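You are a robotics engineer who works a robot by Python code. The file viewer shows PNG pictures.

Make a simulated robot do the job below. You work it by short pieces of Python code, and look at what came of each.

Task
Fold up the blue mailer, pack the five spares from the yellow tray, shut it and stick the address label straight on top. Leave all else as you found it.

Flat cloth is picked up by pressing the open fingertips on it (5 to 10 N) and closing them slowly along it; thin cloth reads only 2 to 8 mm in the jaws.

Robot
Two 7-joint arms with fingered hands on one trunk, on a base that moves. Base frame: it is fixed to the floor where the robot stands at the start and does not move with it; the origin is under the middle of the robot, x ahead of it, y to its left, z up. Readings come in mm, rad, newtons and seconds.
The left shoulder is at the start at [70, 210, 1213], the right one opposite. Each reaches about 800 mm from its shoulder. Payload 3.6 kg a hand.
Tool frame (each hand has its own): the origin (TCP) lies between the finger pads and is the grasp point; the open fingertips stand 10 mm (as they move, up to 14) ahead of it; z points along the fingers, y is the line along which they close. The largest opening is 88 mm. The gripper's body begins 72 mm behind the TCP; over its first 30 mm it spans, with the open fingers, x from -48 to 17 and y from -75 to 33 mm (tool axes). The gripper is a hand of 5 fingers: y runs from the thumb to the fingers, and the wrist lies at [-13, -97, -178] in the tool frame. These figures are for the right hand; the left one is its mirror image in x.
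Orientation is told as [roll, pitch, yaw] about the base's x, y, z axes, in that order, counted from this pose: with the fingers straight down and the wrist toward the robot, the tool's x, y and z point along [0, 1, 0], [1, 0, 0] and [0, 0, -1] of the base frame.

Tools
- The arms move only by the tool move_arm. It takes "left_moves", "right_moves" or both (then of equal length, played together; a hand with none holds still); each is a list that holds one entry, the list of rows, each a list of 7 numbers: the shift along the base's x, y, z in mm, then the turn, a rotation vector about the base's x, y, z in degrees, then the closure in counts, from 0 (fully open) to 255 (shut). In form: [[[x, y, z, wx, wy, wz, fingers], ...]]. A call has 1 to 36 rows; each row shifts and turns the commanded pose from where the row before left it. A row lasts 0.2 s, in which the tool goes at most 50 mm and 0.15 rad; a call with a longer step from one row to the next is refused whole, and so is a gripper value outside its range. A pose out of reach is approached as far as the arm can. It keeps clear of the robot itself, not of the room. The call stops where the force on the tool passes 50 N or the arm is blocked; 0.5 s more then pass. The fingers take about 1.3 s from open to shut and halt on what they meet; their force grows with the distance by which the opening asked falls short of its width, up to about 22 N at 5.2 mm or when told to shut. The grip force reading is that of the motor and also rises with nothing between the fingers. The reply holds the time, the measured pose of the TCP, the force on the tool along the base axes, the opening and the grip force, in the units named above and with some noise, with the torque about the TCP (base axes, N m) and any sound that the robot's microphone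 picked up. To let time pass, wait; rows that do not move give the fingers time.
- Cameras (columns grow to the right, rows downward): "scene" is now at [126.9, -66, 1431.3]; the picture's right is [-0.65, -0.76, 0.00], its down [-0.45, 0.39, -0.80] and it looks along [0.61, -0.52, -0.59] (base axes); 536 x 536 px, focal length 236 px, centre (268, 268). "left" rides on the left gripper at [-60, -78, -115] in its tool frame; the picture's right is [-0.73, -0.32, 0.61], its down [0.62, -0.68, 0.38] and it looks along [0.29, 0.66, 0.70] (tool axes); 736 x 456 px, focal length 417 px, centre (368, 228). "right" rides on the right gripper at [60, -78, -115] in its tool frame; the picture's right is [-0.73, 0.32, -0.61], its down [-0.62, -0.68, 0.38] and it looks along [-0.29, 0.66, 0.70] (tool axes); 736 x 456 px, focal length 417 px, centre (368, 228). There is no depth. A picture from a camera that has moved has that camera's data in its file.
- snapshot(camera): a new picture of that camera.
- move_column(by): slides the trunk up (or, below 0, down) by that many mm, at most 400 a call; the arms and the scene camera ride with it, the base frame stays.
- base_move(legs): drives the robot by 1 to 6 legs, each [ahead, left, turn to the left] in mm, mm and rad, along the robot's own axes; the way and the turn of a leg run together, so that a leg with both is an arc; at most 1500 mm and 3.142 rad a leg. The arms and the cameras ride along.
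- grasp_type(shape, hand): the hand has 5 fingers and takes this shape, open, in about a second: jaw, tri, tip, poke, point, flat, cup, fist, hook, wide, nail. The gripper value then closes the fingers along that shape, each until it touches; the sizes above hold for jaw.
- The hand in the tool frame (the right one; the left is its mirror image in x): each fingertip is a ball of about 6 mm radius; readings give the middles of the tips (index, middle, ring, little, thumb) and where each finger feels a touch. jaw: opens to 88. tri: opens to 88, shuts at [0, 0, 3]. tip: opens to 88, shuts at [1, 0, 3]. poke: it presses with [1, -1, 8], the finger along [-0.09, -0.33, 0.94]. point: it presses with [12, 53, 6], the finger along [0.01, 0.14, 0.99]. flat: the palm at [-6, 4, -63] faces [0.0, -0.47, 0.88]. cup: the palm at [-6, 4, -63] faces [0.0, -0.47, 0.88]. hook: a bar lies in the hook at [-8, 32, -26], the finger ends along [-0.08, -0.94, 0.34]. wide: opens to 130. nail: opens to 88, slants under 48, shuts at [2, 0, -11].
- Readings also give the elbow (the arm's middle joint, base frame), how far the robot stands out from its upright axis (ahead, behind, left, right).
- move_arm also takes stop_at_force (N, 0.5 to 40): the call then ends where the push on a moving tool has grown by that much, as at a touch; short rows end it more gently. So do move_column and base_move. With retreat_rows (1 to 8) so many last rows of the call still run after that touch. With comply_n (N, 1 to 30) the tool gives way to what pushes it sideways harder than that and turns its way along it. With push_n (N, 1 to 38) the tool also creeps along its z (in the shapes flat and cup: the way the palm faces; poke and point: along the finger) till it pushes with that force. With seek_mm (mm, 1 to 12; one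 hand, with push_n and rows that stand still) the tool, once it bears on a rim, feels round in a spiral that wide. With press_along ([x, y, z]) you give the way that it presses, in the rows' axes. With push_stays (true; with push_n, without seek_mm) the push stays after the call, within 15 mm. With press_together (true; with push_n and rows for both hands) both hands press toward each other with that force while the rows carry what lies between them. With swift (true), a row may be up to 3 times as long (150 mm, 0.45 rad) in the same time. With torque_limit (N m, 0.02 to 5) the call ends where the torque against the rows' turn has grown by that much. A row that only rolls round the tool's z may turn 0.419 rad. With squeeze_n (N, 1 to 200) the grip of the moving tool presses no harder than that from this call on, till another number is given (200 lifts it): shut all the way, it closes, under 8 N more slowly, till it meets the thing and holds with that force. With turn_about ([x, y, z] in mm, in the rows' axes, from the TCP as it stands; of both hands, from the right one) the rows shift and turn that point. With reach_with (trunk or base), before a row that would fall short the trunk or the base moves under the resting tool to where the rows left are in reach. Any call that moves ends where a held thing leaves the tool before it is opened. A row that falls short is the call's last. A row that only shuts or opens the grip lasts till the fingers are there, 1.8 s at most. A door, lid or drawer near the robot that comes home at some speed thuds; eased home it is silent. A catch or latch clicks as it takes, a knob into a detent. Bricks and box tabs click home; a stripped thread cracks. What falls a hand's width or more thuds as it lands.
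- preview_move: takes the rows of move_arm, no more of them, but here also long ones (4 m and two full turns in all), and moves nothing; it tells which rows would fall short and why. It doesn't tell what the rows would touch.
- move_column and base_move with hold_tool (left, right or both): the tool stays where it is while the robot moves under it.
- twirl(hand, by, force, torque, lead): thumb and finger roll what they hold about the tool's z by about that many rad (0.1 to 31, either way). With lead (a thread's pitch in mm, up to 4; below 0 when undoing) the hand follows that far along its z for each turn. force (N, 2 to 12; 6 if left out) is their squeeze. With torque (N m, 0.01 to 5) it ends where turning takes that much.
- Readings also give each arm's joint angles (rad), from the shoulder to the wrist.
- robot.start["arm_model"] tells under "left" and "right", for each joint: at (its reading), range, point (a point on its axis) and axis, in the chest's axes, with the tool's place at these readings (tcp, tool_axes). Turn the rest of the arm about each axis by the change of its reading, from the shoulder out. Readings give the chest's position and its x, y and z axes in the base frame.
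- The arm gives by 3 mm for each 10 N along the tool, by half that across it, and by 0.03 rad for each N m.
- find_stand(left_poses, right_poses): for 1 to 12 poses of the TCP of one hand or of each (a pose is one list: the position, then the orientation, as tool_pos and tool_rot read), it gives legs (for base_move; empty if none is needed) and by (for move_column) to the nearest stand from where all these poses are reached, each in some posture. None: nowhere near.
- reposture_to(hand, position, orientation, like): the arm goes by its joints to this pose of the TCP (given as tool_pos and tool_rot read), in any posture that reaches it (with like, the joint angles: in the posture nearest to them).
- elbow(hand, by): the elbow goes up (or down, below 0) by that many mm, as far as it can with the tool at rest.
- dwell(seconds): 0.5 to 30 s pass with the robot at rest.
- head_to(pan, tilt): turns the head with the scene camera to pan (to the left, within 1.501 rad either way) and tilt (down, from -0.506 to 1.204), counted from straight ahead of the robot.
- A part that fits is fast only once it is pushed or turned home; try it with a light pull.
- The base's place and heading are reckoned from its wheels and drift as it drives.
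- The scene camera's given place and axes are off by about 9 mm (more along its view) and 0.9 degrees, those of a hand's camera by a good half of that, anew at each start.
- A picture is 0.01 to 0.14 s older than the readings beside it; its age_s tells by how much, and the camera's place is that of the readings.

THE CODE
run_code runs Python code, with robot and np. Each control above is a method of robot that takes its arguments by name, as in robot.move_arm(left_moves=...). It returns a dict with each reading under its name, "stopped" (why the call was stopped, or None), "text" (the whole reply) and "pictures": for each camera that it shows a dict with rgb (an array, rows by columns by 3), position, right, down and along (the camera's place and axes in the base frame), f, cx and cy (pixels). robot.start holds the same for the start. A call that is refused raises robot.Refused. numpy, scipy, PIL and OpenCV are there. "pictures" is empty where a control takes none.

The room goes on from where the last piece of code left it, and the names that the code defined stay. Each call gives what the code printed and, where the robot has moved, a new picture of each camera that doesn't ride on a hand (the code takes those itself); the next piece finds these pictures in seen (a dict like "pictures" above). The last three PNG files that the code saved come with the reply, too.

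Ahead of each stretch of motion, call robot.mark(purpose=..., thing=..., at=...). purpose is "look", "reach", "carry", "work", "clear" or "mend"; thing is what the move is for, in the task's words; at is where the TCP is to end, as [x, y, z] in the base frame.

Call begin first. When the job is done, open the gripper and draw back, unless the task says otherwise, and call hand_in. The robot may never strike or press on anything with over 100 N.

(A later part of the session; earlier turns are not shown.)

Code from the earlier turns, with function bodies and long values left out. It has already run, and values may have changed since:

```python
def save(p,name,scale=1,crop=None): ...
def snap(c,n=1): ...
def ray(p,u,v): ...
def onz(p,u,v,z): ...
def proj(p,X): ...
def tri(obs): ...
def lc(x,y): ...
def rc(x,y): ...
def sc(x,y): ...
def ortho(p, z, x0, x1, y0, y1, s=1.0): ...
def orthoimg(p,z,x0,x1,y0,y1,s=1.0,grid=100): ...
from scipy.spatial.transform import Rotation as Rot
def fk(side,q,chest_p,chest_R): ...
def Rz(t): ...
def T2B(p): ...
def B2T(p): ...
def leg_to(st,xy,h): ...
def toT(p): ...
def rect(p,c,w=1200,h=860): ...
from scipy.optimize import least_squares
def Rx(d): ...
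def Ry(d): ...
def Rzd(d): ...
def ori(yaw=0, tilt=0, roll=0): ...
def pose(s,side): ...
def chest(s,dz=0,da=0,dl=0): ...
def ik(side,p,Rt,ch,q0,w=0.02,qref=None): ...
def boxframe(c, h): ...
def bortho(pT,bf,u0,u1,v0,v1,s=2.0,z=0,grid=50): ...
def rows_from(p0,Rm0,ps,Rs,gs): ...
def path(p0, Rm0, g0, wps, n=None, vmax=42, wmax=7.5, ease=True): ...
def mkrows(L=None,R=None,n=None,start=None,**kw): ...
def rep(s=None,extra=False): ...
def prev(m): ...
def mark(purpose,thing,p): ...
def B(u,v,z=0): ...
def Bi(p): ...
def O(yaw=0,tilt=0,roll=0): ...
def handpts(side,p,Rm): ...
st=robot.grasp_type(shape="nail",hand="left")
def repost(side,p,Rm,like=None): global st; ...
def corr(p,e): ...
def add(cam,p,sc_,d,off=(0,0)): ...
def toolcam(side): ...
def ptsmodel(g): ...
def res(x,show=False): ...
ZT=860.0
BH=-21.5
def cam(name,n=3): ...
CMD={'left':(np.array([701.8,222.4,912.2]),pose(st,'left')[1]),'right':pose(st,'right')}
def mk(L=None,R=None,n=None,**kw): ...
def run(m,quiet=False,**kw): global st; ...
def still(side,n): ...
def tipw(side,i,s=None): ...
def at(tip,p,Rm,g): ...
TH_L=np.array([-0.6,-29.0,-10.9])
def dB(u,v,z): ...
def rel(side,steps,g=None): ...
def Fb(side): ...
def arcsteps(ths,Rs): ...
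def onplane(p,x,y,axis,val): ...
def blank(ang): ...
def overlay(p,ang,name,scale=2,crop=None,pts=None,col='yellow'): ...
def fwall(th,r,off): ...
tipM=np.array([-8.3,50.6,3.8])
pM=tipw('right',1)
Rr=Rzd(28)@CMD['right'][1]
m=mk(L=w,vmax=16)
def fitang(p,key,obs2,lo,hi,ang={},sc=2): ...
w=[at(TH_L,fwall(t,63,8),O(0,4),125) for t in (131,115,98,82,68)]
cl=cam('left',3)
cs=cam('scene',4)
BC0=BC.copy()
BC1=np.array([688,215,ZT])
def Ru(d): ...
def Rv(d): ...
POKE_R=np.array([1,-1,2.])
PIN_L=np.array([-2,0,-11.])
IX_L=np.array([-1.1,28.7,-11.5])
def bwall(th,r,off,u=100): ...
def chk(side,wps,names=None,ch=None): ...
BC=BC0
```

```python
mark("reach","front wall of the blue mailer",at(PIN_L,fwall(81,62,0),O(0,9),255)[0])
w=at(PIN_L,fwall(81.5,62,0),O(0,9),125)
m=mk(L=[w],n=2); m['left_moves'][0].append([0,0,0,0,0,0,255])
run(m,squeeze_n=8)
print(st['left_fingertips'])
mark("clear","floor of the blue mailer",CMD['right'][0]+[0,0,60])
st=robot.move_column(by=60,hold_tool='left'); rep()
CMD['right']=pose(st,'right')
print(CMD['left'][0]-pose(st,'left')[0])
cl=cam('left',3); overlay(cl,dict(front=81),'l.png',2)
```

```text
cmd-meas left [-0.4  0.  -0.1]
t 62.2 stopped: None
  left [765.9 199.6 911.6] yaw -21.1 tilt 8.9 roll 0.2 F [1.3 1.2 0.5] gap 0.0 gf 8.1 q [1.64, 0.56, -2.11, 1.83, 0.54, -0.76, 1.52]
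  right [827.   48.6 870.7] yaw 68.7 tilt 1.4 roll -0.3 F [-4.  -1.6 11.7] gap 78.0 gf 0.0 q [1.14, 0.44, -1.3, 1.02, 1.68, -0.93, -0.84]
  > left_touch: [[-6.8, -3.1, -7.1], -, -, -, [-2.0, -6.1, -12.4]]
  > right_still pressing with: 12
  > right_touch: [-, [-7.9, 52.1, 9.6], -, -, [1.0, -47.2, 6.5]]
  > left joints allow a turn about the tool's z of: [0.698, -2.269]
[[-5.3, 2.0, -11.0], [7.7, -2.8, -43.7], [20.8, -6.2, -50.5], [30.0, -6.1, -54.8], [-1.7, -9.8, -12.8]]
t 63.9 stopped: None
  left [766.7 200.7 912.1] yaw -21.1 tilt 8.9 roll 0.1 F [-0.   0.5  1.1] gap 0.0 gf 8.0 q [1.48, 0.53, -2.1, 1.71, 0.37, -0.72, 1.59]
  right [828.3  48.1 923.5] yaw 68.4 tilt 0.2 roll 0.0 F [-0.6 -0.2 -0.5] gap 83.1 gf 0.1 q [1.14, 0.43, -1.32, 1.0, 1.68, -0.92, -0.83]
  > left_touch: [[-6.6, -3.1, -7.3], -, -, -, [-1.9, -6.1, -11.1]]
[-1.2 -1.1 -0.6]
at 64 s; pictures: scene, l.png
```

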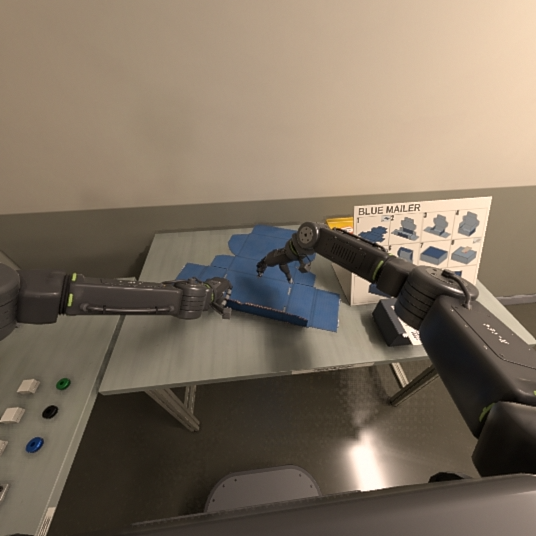

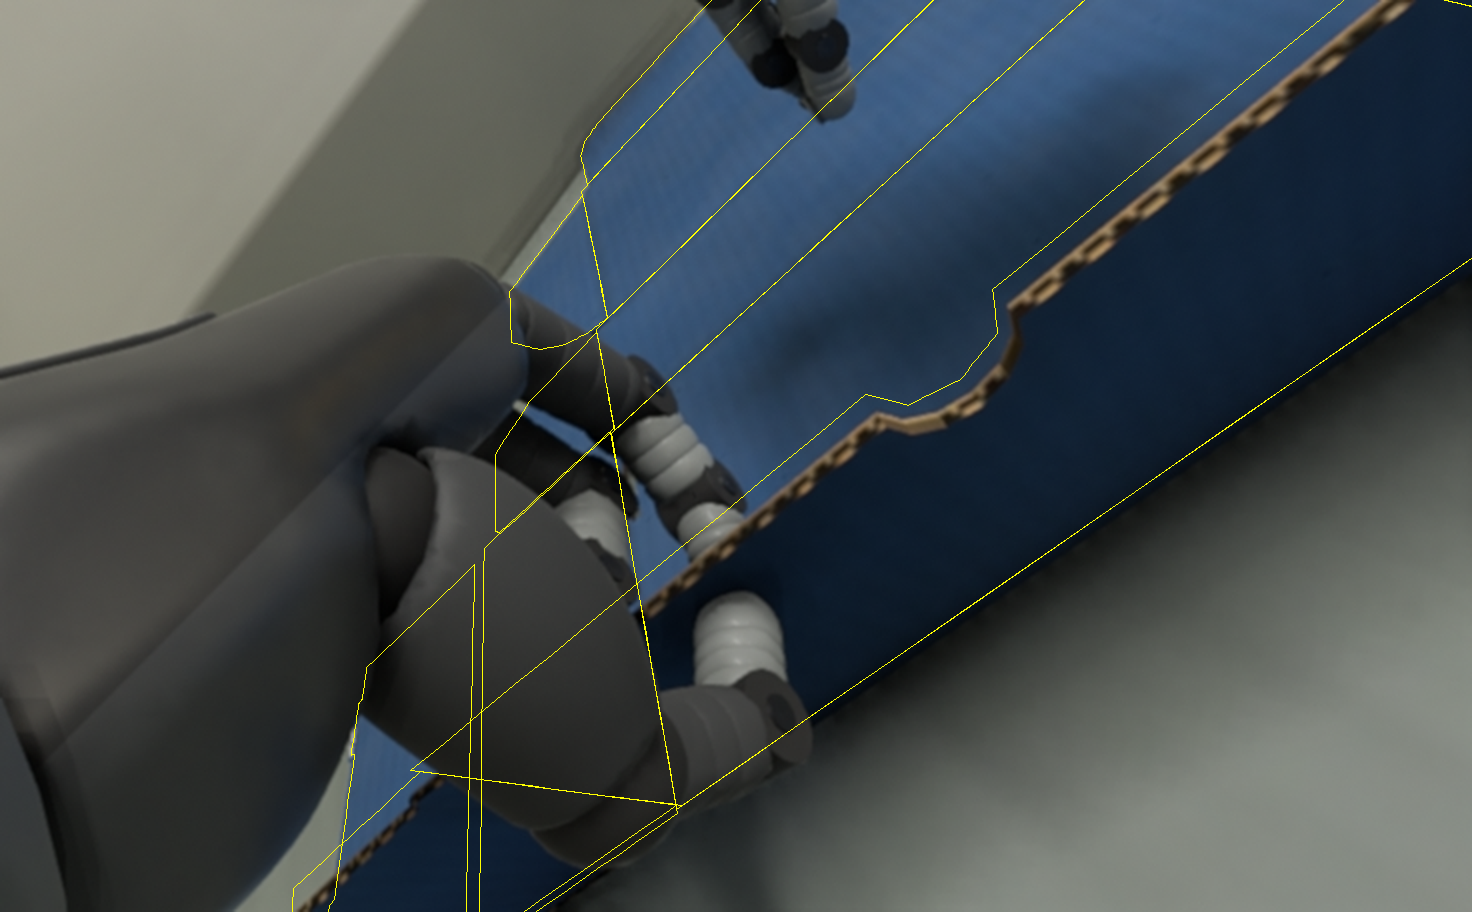

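```python
d=BC1-BC0
Lw=[(CMD['left'][0]+d,CMD['left'][1],255)]
BC=BC1
Rw=[at(POKE_R,B(238,125,75),O(90,0),0)]
mark("carry","blue mailer",Lw[0][0])
run(mk(L=Lw,R=Rw,n=8))
st=robot.grasp_type(shape="poke",hand="right"); print(st['right_fingertips'],st['right_finger_gap'])
cs=cam('scene',4); overlay(cs,dict(front=76),'s.png',5,(110,230,370,410))
cl=cam('left',3); overlay(cl,dict(front=76),'l.png',2)
cr=cam('right',3); overlay(cr,dict(front=76),'r.png',2)
```

```text
cmd-meas left [-0.3 -1.  -1. ]
  cmd-meas right [-0.5  1.5 -2.1]
t 66.9 stopped: None
  left [630.1 295.8 912.5] yaw -21.2 tilt 9.1 roll 0.2 F [-0.4 -0.9 -0.1] gap 0.0 gf 8.1 q [1.42, 1.0, -2.19, 2.24, 0.02, -0.87, 1.63]
  right [718.9 -53.2 939.1] yaw 68.4 tilt -0.2 roll -0.2 F [-0.  -0.4 -0.1] gap 83.1 gf 0.0 q [1.03, 0.95, -1.31, 1.65, 1.63, -0.87, -0.68]
  > left_touch: [[-0.9, -2.0, -6.0], -, -, -, [-2.5, -6.0, -12.4]]
  > left joints allow a turn about the tool's z of: [0.873, -0.524]
  > right joints allow a turn about the tool's z of: [1.571, -1.396]
[[1.4, 3.4, 2.5], [-8.8, -2.4, -35.1], [-20.8, -6.2, -44.3], [-32.6, -6.6, -48.0], [9.0, 1.0, -33.0]] 0.1
at 68 s; pictures: scene, s.png, l.png, r.png
```

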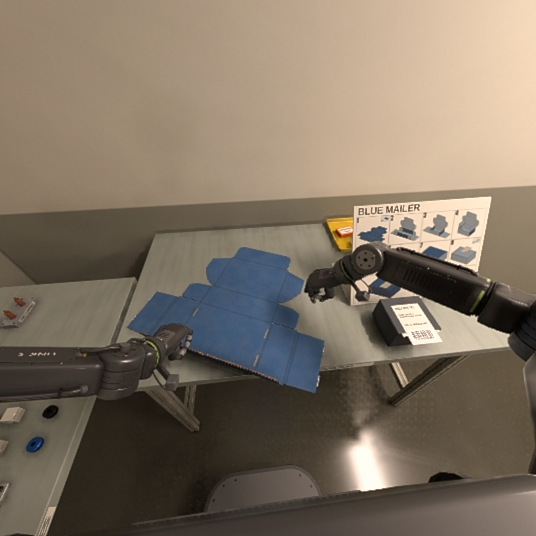

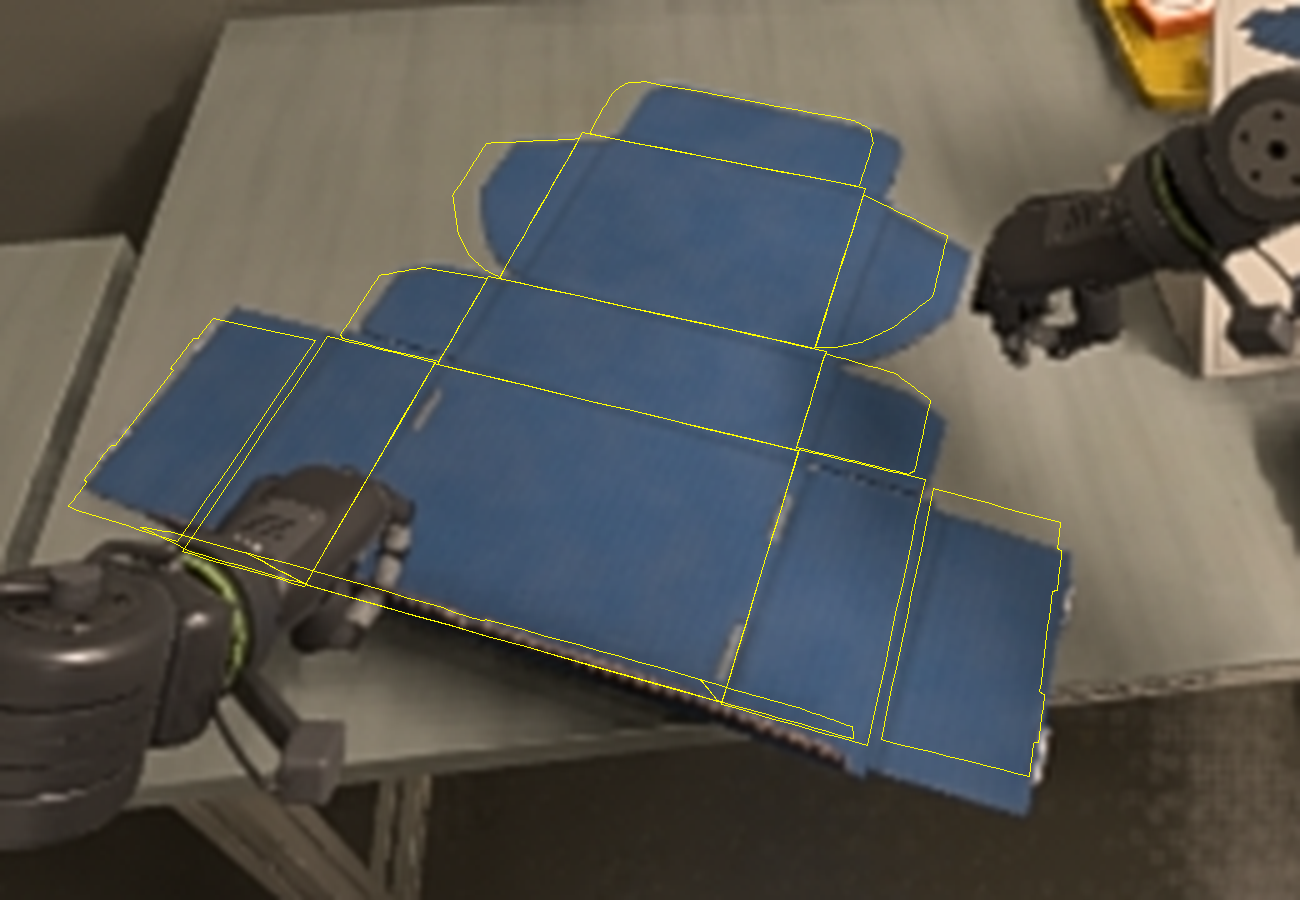

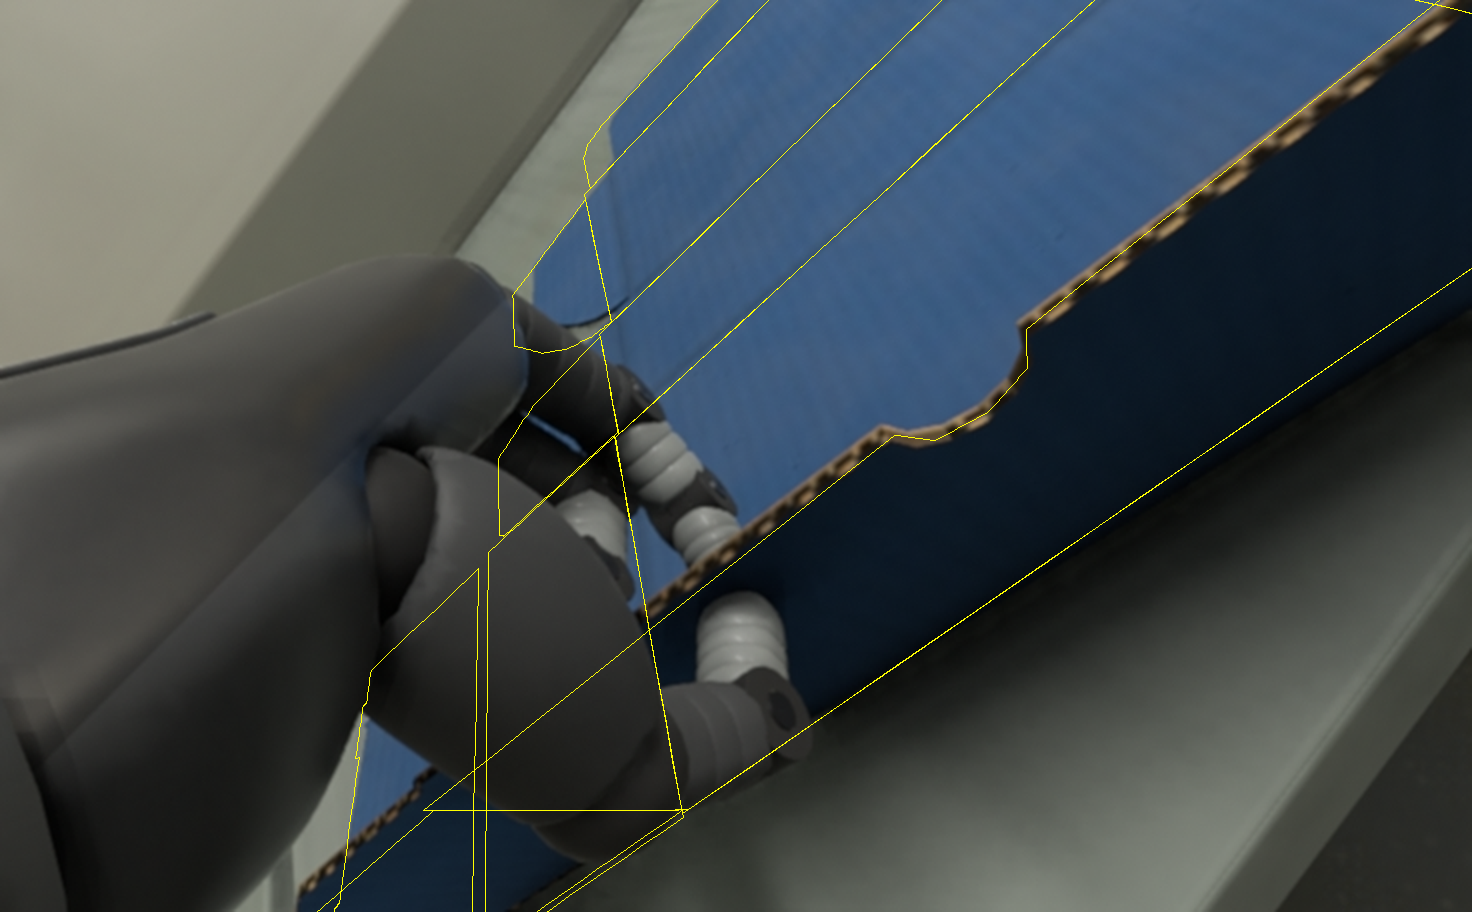

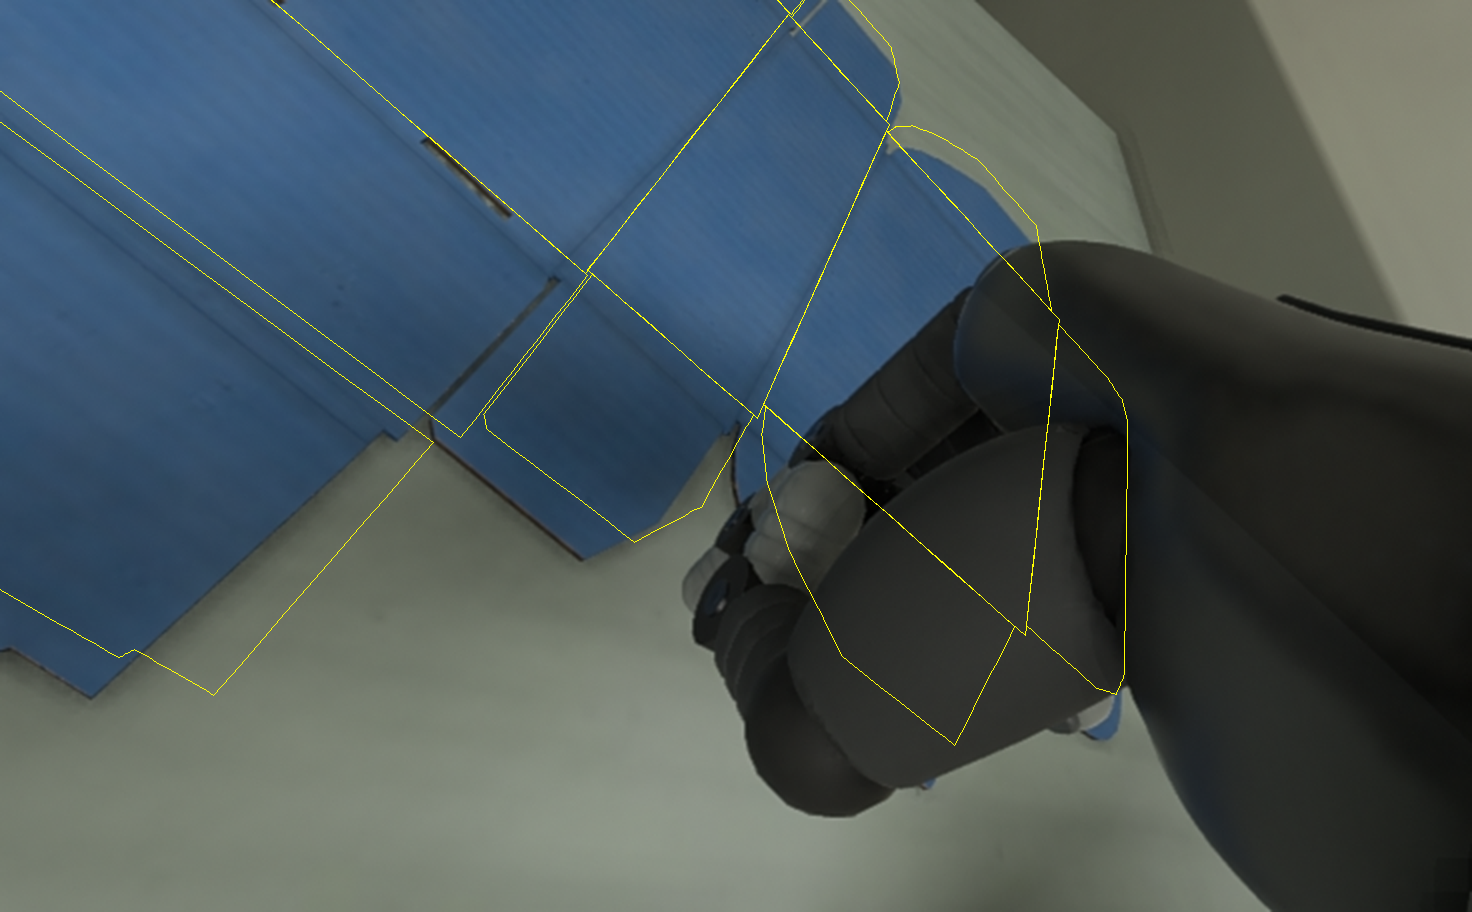

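```python
def fitbox(ob,ang,free=(),fixpose=False,verbose=True):
    # ob: (cam, point, (x,y) in full-res px); point = box xyz or (panel,index)
    global BC,BH
    def f(x):
        c,M=boxframe((BC[0],BC[1],ZT),BH) if fixpose else boxframe((x[0],x[1],ZT),x[2]); A=dict(ang); A.update(dict(zip(free,x[3:]))); bl=blank(A); r=[]
        for p,pt,uv in ob:
            X=bl[pt[0]][pt[1]] if isinstance(pt[0],str) else np.array(pt,float)
            r+=list((proj(p,c+M@X)-np.array(uv))*(2.0 if p['f']<300 else 1))
        r+=[(x[0]-BC[0])*.01,(x[1]-BC[1])*.01,(x[2]-BH)*.01]+[(x[3+i]-ang.get(k,0))*.01 for i,k in enumerate(free)]
        return np.array(r)
    s=least_squares(f,np.r_[BC[0],BC[1],BH,[ang.get(k,0) for k in free]],loss='soft_l1')
    if not fixpose: BC=np.array([s.x[0],s.x[1],ZT]); BH=float(s.x[2])
    A=dict(ang); A.update({k:round(float(v),1) for k,v in zip(free,s.x[3:])})
    if verbose: print('BC',BC,'BH %.1f'%BH,A,'res',np.round(s.fun[:2*len(ob)],1))
    return A
def px(x,y,sc=2,off=(0,0)): return (off[0]+x/sc,off[1]+y/sc)
o5=(110,230)
A=fitbox([(cr,(114.1,40.7,1.9),px(467,177)),(cr,(118.2,78,1.9),px(556,278)),(cr,(274.6,70.2,1.9),px(91,697)),(cr,(-118.2,78,1.9),px(793,33)),
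  (cs,(274.6,70.2,1.9),px(1072,552,5,o5)),(cs,(274.6,-70.2,1.9),px(1027,815,5,o5)),(cs,(-274.6,70.2,1.9),px(236,307,5,o5)),(cs,(-274.6,-70.2,1.9),px(84,487,5,o5)),(cs,(-114.1,40.7,1.9),px(427,410,5,o5)),(cs,(114.1,-40.7,1.9),px(732,652,5,o5)),
  (cl,('front',3),px(1023,324)),(cl,('front',7),px(885,428))],dict(front=78),free=['front'])
print(Bi(tipw('left',0)),Bi(tipw('left',4)),Bi(tipw('right',0)))
```

```text
BC [684.2 211.  860. ] BH -24.7 {'front': 78.3} res [ 0.8 -0.6  0.8 -3.  -0.1 -5.7  0.7 -2.   0.5  0.5  0.  -0.7  0.3 -0.6  0.5 -0.1  0.9 -1.   0.6 -0.9  0.1  0.3  1.5 -1.4]
[-50.2 -85.2  63.4] [-50.5 -96.3  62.1] [222.3 140.1  76.6]
at 68 s; pictures: none, as the robot has not moved
```

```python
PIN_L=np.array([-3.5,-3.9,-11.9])
def fwall(th,r,off,u=-50.5):
    t=np.radians(th); return B(u,-76-r*np.cos(t)-off*np.sin(t),1+r*np.sin(t)-off*np.cos(t))
CMD['left']=(CMD['left'][0],CMD['left'][1])
w=[at(PIN_L,fwall(t,r,0),O(2,tl),255) for t,r,tl in [(70,61.5,12),(58,61,19),(46,61,25),(36,61,30)]]
mark("work","blue mailer, tipped by its front wall",w[-1][0])
m=mk(L=w,n=7); prev(m)
run(m)
cs=cam('scene',4); save(cs,'s.png',5,(110,200,370,410))
cr=cam('right',3); save(cr,'r.png',2)
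cl=cam('left',3); save(cl,'l.png',2)
```

```text
every row is in reach
left fingertips at the last pose, as now bent (base frame): [[670.0, 46.0, 899.0], [663.0, 70.0, 930.0], [669.0, 83.0, 935.0], [674.0, 92.0, 938.0], [663.0, 54.0, 893.0]]
  cmd-meas left [ 0.3 -0.1 -2.5]
t 70.5 stopped: None
  left [601.1 309.  891. ] yaw -22.7 tilt 30.2 roll -0.1 F [-0.2  0.6  3.9] gap 0.0 gf 7.9 q [1.02, 1.12, -2.11, 2.18, -0.87, -0.93, 2.03]
  right [718.8 -53.1 939.1] yaw 68.4 tilt -0.2 roll -0.2 F [-0.3  0.1 -0.4] gap 0.1 gf 0.0 q [1.03, 0.95, -1.31, 1.64, 1.63, -0.87, -0.68]
  > left_touch: [[0.1, -1.9, -6.9], -, -, -, [-3.3, -8.0, -11.7]]
  > left joints allow a turn about the tool's z of: [0.873, -0.698]
at 71 s; pictures: scene, s.png, r.png, l.png
```

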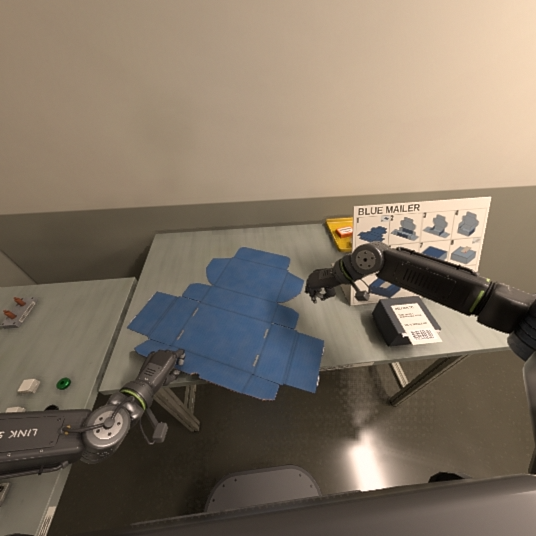

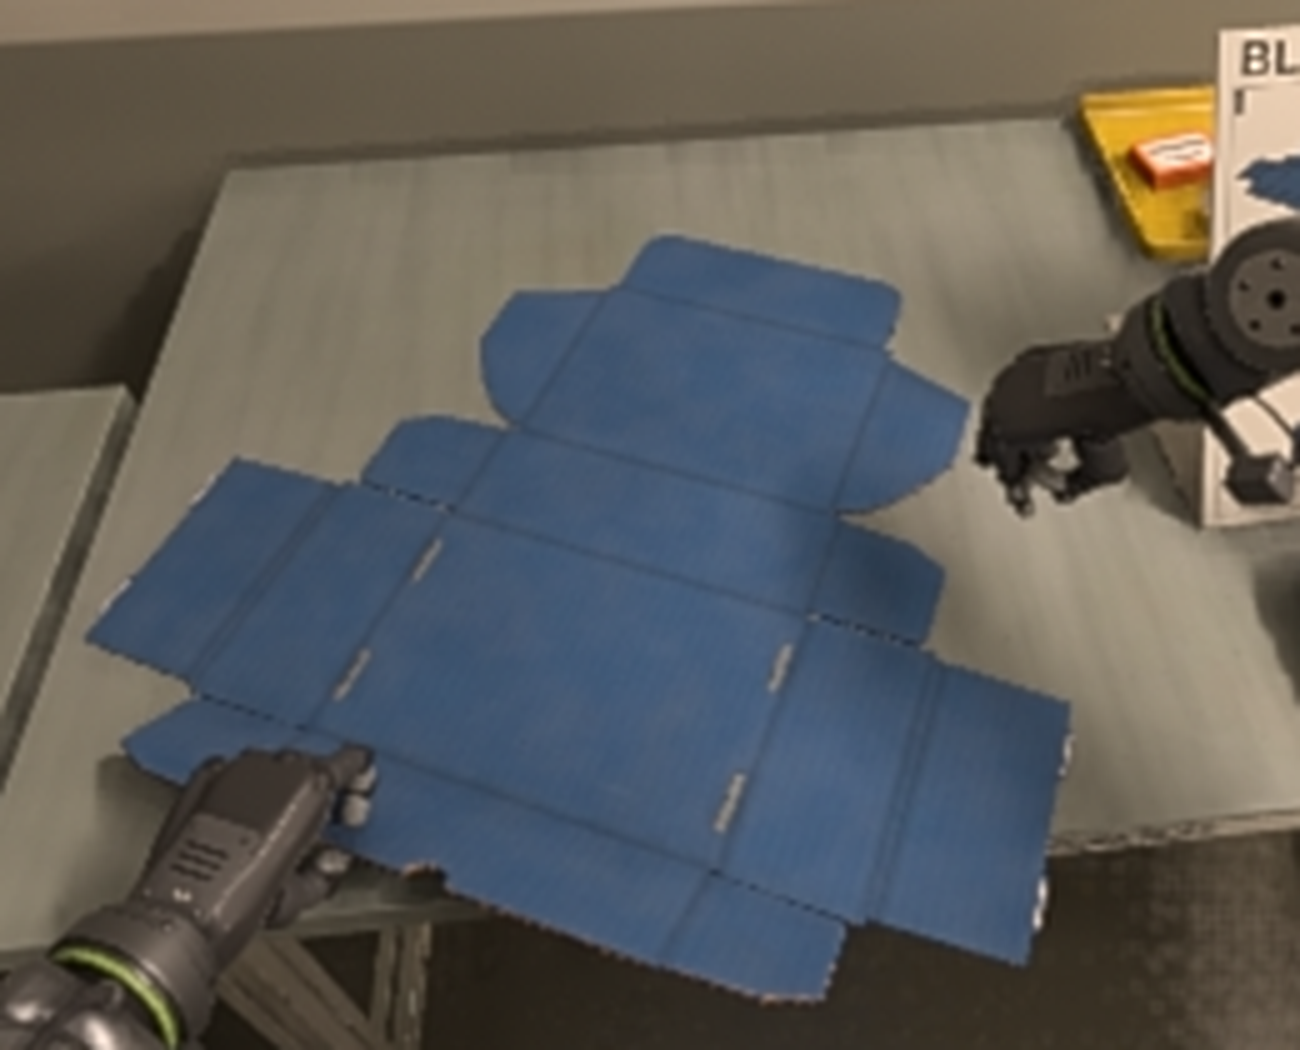

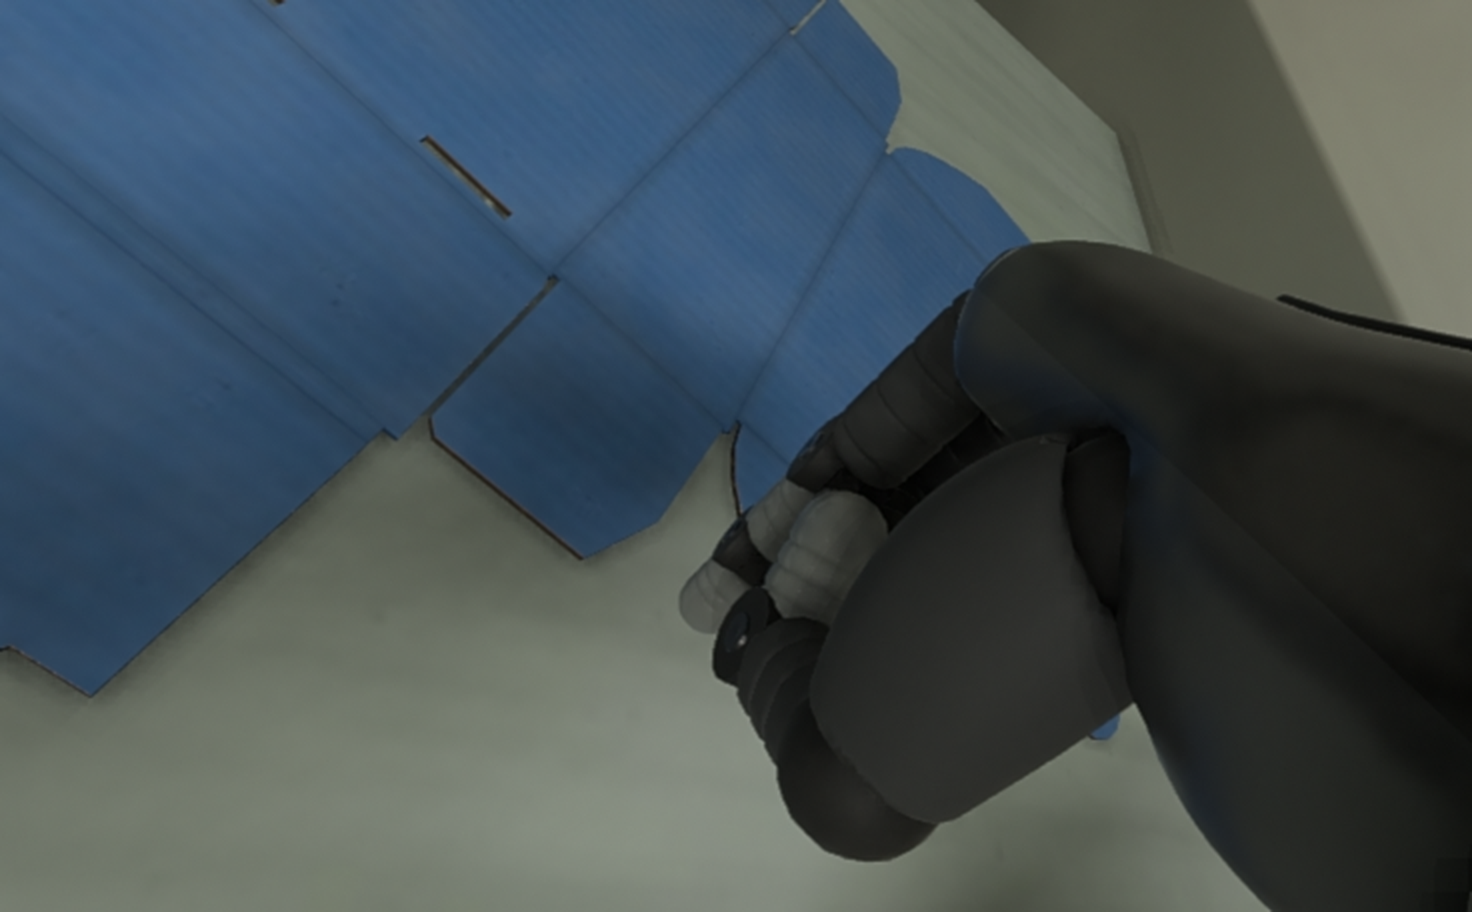

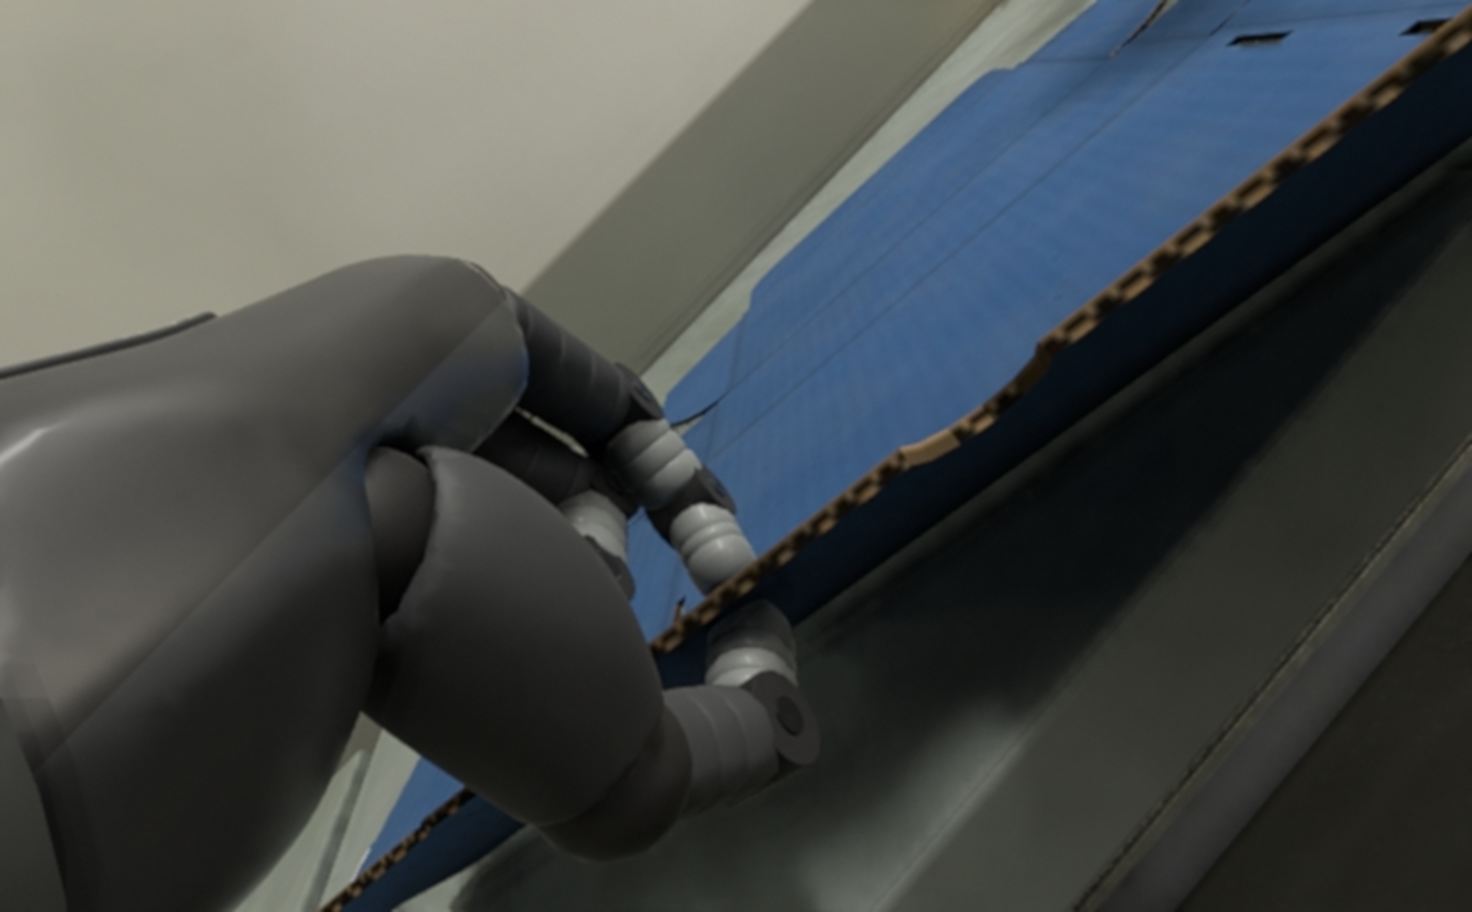

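```python
st=robot.dwell(seconds=2); rep()
M_=boxframe(BC,BH)[1]
print(M_.T@B2T(st['left_mean force']), M_.T@B2T(st['left_wrist_torque'])*1000, Bi(tipw('left',0)),Bi(tipw('left',4)))
cl=cam('left',3); cs=cam('scene',4)
A=fitbox([(cl,('front',3),px(1043,346)),(cl,('front',7),px(901,451)),(cs,('earFR',3),px(826,1000,5,(110,200)))],dict(front=36),free=['front'],fixpose=True)
overlay(cs,A,'s.png',5,(110,200,370,410))
```

```text
t 72.5 stopped: None
  left [601.2 309.2 891.1] yaw -22.5 tilt 30.3 roll -0.2 F [0.1 2.5 3.7] gap 0.0 gf 7.5 q [1.02, 1.12, -2.11, 2.18, -0.87, -0.94, 2.03]
  right [718.7 -52.9 939.2] yaw 68.4 tilt -0.2 roll -0.2 F [1.1 0.7 0. ] gap 0.1 gf 0.0 q [1.03, 0.95, -1.31, 1.64, 1.63, -0.87, -0.68]
  > left_mean force: [-0.1, 0.56, 3.13]
  > left_touch: [[-6.9, -1.2, -5.6], -, -, -, [-3.1, -8.3, -11.6]]
  > right_mean force: [0.01, 0.06, -0.07]
[-0.3 -0.5  3.1] [ 72.8 -38.7  40. ] [ -49.9 -119.2   41.9] [ -51.  -131.    34.5]
BC [684.2 211.  860. ] BH -24.7 {'front': 36.3} res [-1.4  0.1  0.9  0.2 -0.6 -4.1]
at 73 s; pictures: scene, s.png
```

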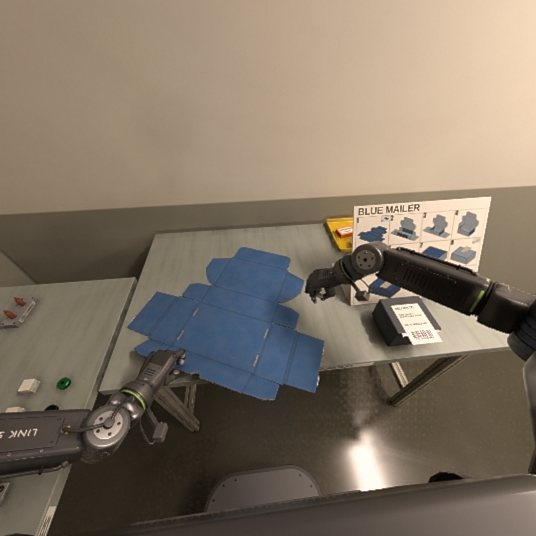

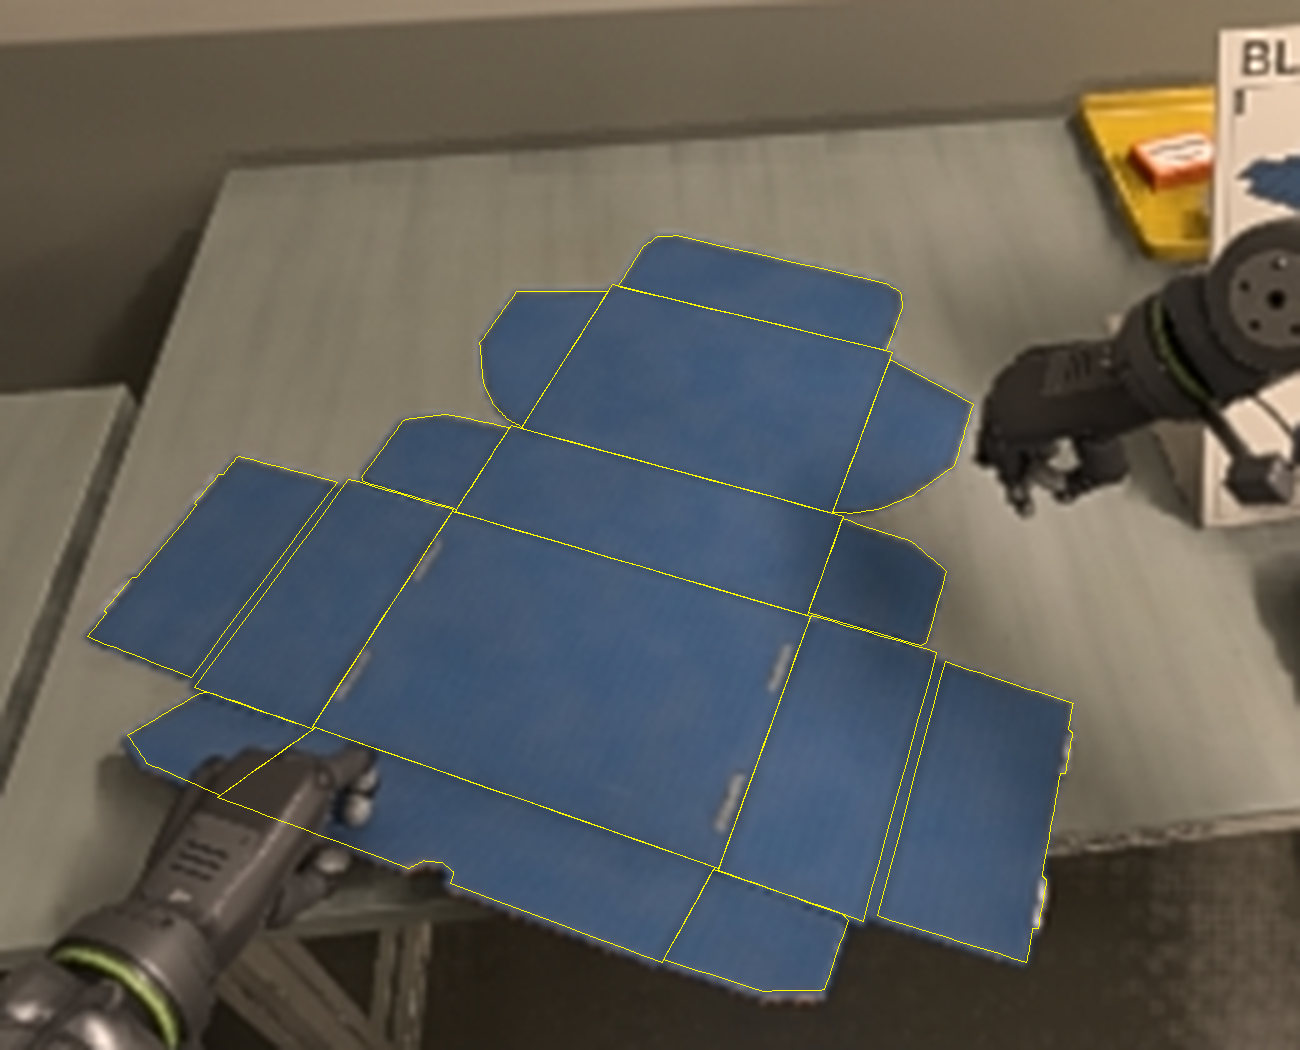

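```python
MID_L=np.array([-2,-1.5,-11.5])
w1=[at(PIN_L,fwall(52,62,0),O(2,22),255),at(PIN_L,fwall(68,62,0),O(2,14),200),at(MID_L,fwall(80,61,0,u=-35),O(0,10),135),at(MID_L,fwall(80,59,0,u=95),O(-8,10),135)]
def liftpose(ph):
    n=np.array([0.76,-0.65,0]); ax=np.array([0.65,0.76,0]); o=np.array([-174,269,0.])
    Rm=Rot.from_rotvec(-ax/np.linalg.norm(ax)*np.radians(ph)).as_matrix()
    return lambda X: o+Rm@(np.asarray(X,float)-o)
p0=Bi(fwall(80,59,0,u=95))
for ph in (12,24): print(liftpose(ph)(p0),liftpose(ph)([100,140,0]),liftpose(ph)([174,240,0]),liftpose(ph)([275,70,0]))
w2=[at(MID_L,B(*liftpose(ph)(p0)),O(-8,10-ph*0.2),255) for ph in (12,24)]
chk('left',w1+w2)
r=prev(mk(L=w1+w2))
```

```text
[ 78.4 -72.1 148.3] [ 95.1 144.1  60.7] [169.3 244.   58.9] [267.2  76.7  97.8]
[ 48.1 -46.2 231.1] [ 80.8 156.4 118.8] [155.4 255.9 115.2] [244.1  96.4 191.4]
l 0 tcp [610.4 304.7 900.3] [0.7, 1.16, -1.6, 2.24, -0.44, -0.78, 1.59] err 0.0 m 0.28 j4 elb [ 370.4  619.  1158.4] wr [ 470.9  376.6 1028.8]
l 1 tcp [622.7 299.  907.9] [0.69, 1.12, -1.44, 2.24, -0.03, -0.81, 1.26] err 0.0 m 0.27 j4 elb [ 380.1  612.5 1151.7] wr [ 501.1  363.4 1057. ]
l 2 tcp [624.2 279.3 910. ] [0.68, 1.05, -1.36, 2.23, 0.15, -0.88, 1.09] err 0.0 m 0.28 j4 elb [ 391.9  600.1 1137.1] wr [ 514.6  343.4 1068.3]
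l 3 tcp [570.2 160.5 908. ] [0.56, 0.71, -1.36, 2.27, 0.03, -1.15, 0.99] err 0.0 m 0.24 j4 elb [ 414.3  526.4 1062.5] wr [ 470.6  239.2 1066.3]
l 4 tcp [589.6 169.9 997.1] [1.04, 0.75, -1.51, 2.41, 0.39, -1.28, 1.13] err 0.0 m 0.10 j4 elb [ 486.1  537.3 1149.8] wr [ 495.7  245.  1160.5]
l 5 tcp [ 625.4  186.8 1079.7] [1.56, 0.8, -1.66, 2.37, 0.83, -1.16, 1.17] err 0.0 m 0.14 j4 elb [ 509.9  549.  1267.3] wr [ 537.4  258.2 1248. ]
every row is in reach
left fingertips at the last pose, as now bent (base frame): [[646.0, -80.0, 1091.0], [651.0, -66.0, 1129.0], [662.0, -57.0, 1135.0], [669.0, -50.0, 1139.0], [640.0, -67.0, 1089.0]]
at 73 s; pictures: scene
```

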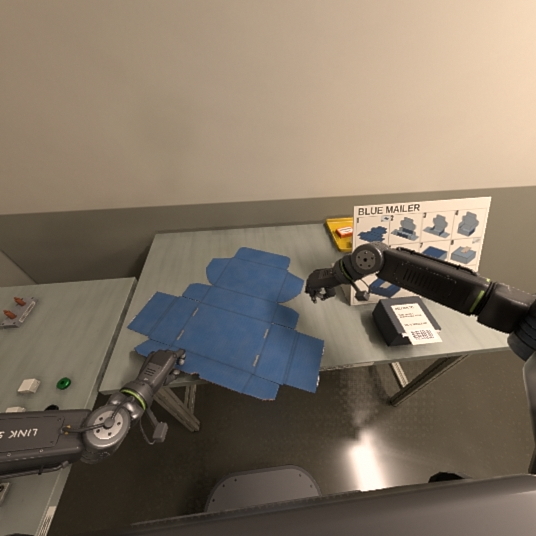

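```python
mark("reach","right end of the mailer's front wall",w1[-1][0])
run(mk(L=w1,vmax=24))
cl=cam('left',3); overlay(cl,dict(front=80),'l.png',2)
```

```text
cmd-meas left [-0.6 -0.9 -1.1]
t 74.9 stopped: None
  left [570.8 161.3 909.1] yaw -32.4 tilt 9.7 roll 0.3 F [0.9 0.1 0.2] gap 41.3 gf 0.1 q [1.25, 0.62, -2.1, 2.29, -0.0, -1.15, 1.62]
  right [718.1 -54.2 939.3] yaw 68.4 tilt -0.2 roll -0.2 F [0.4 0.2 0.5] gap 0.1 gf 0.1 q [1.02, 0.95, -1.31, 1.65, 1.64, -0.87, -0.69]
  > left joints allow a turn about the tool's z of: [3.84, -0.175]
at 75 s; pictures: scene, l.png
```

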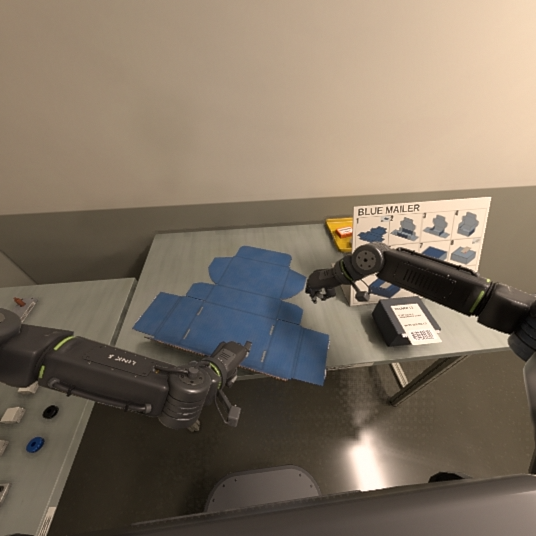

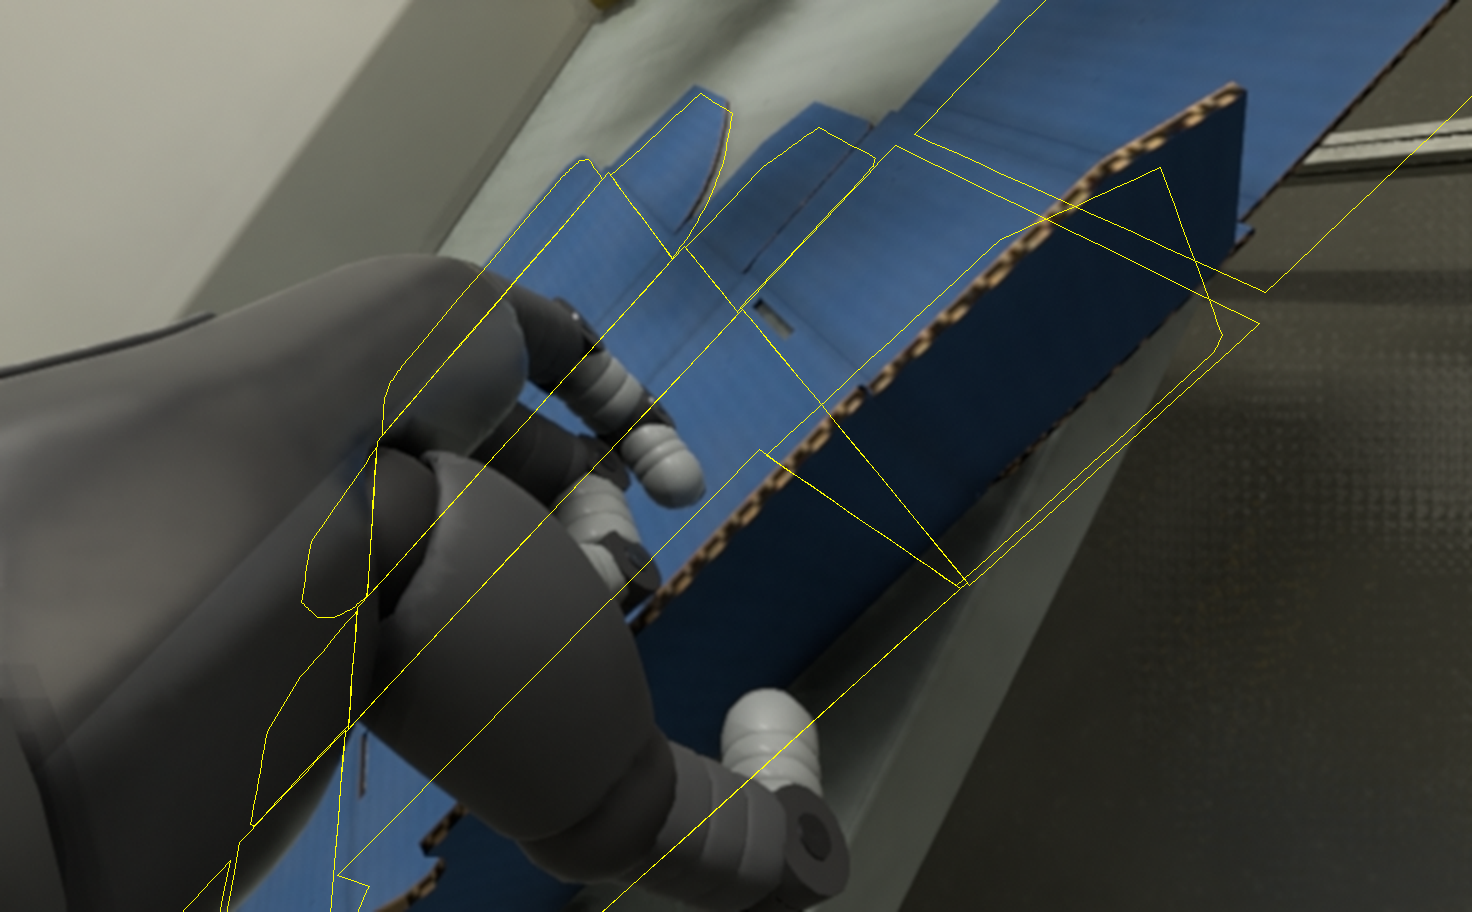

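```python
cs=cam('scene',6); cr=cam('right',3)
overlay(cs,dict(front=70),'s.png',5,o5+(370,410)); overlay(cr,dict(front=70),'r.png',2)
```

```text
at 75 s; pictures: s.png, r.png
```

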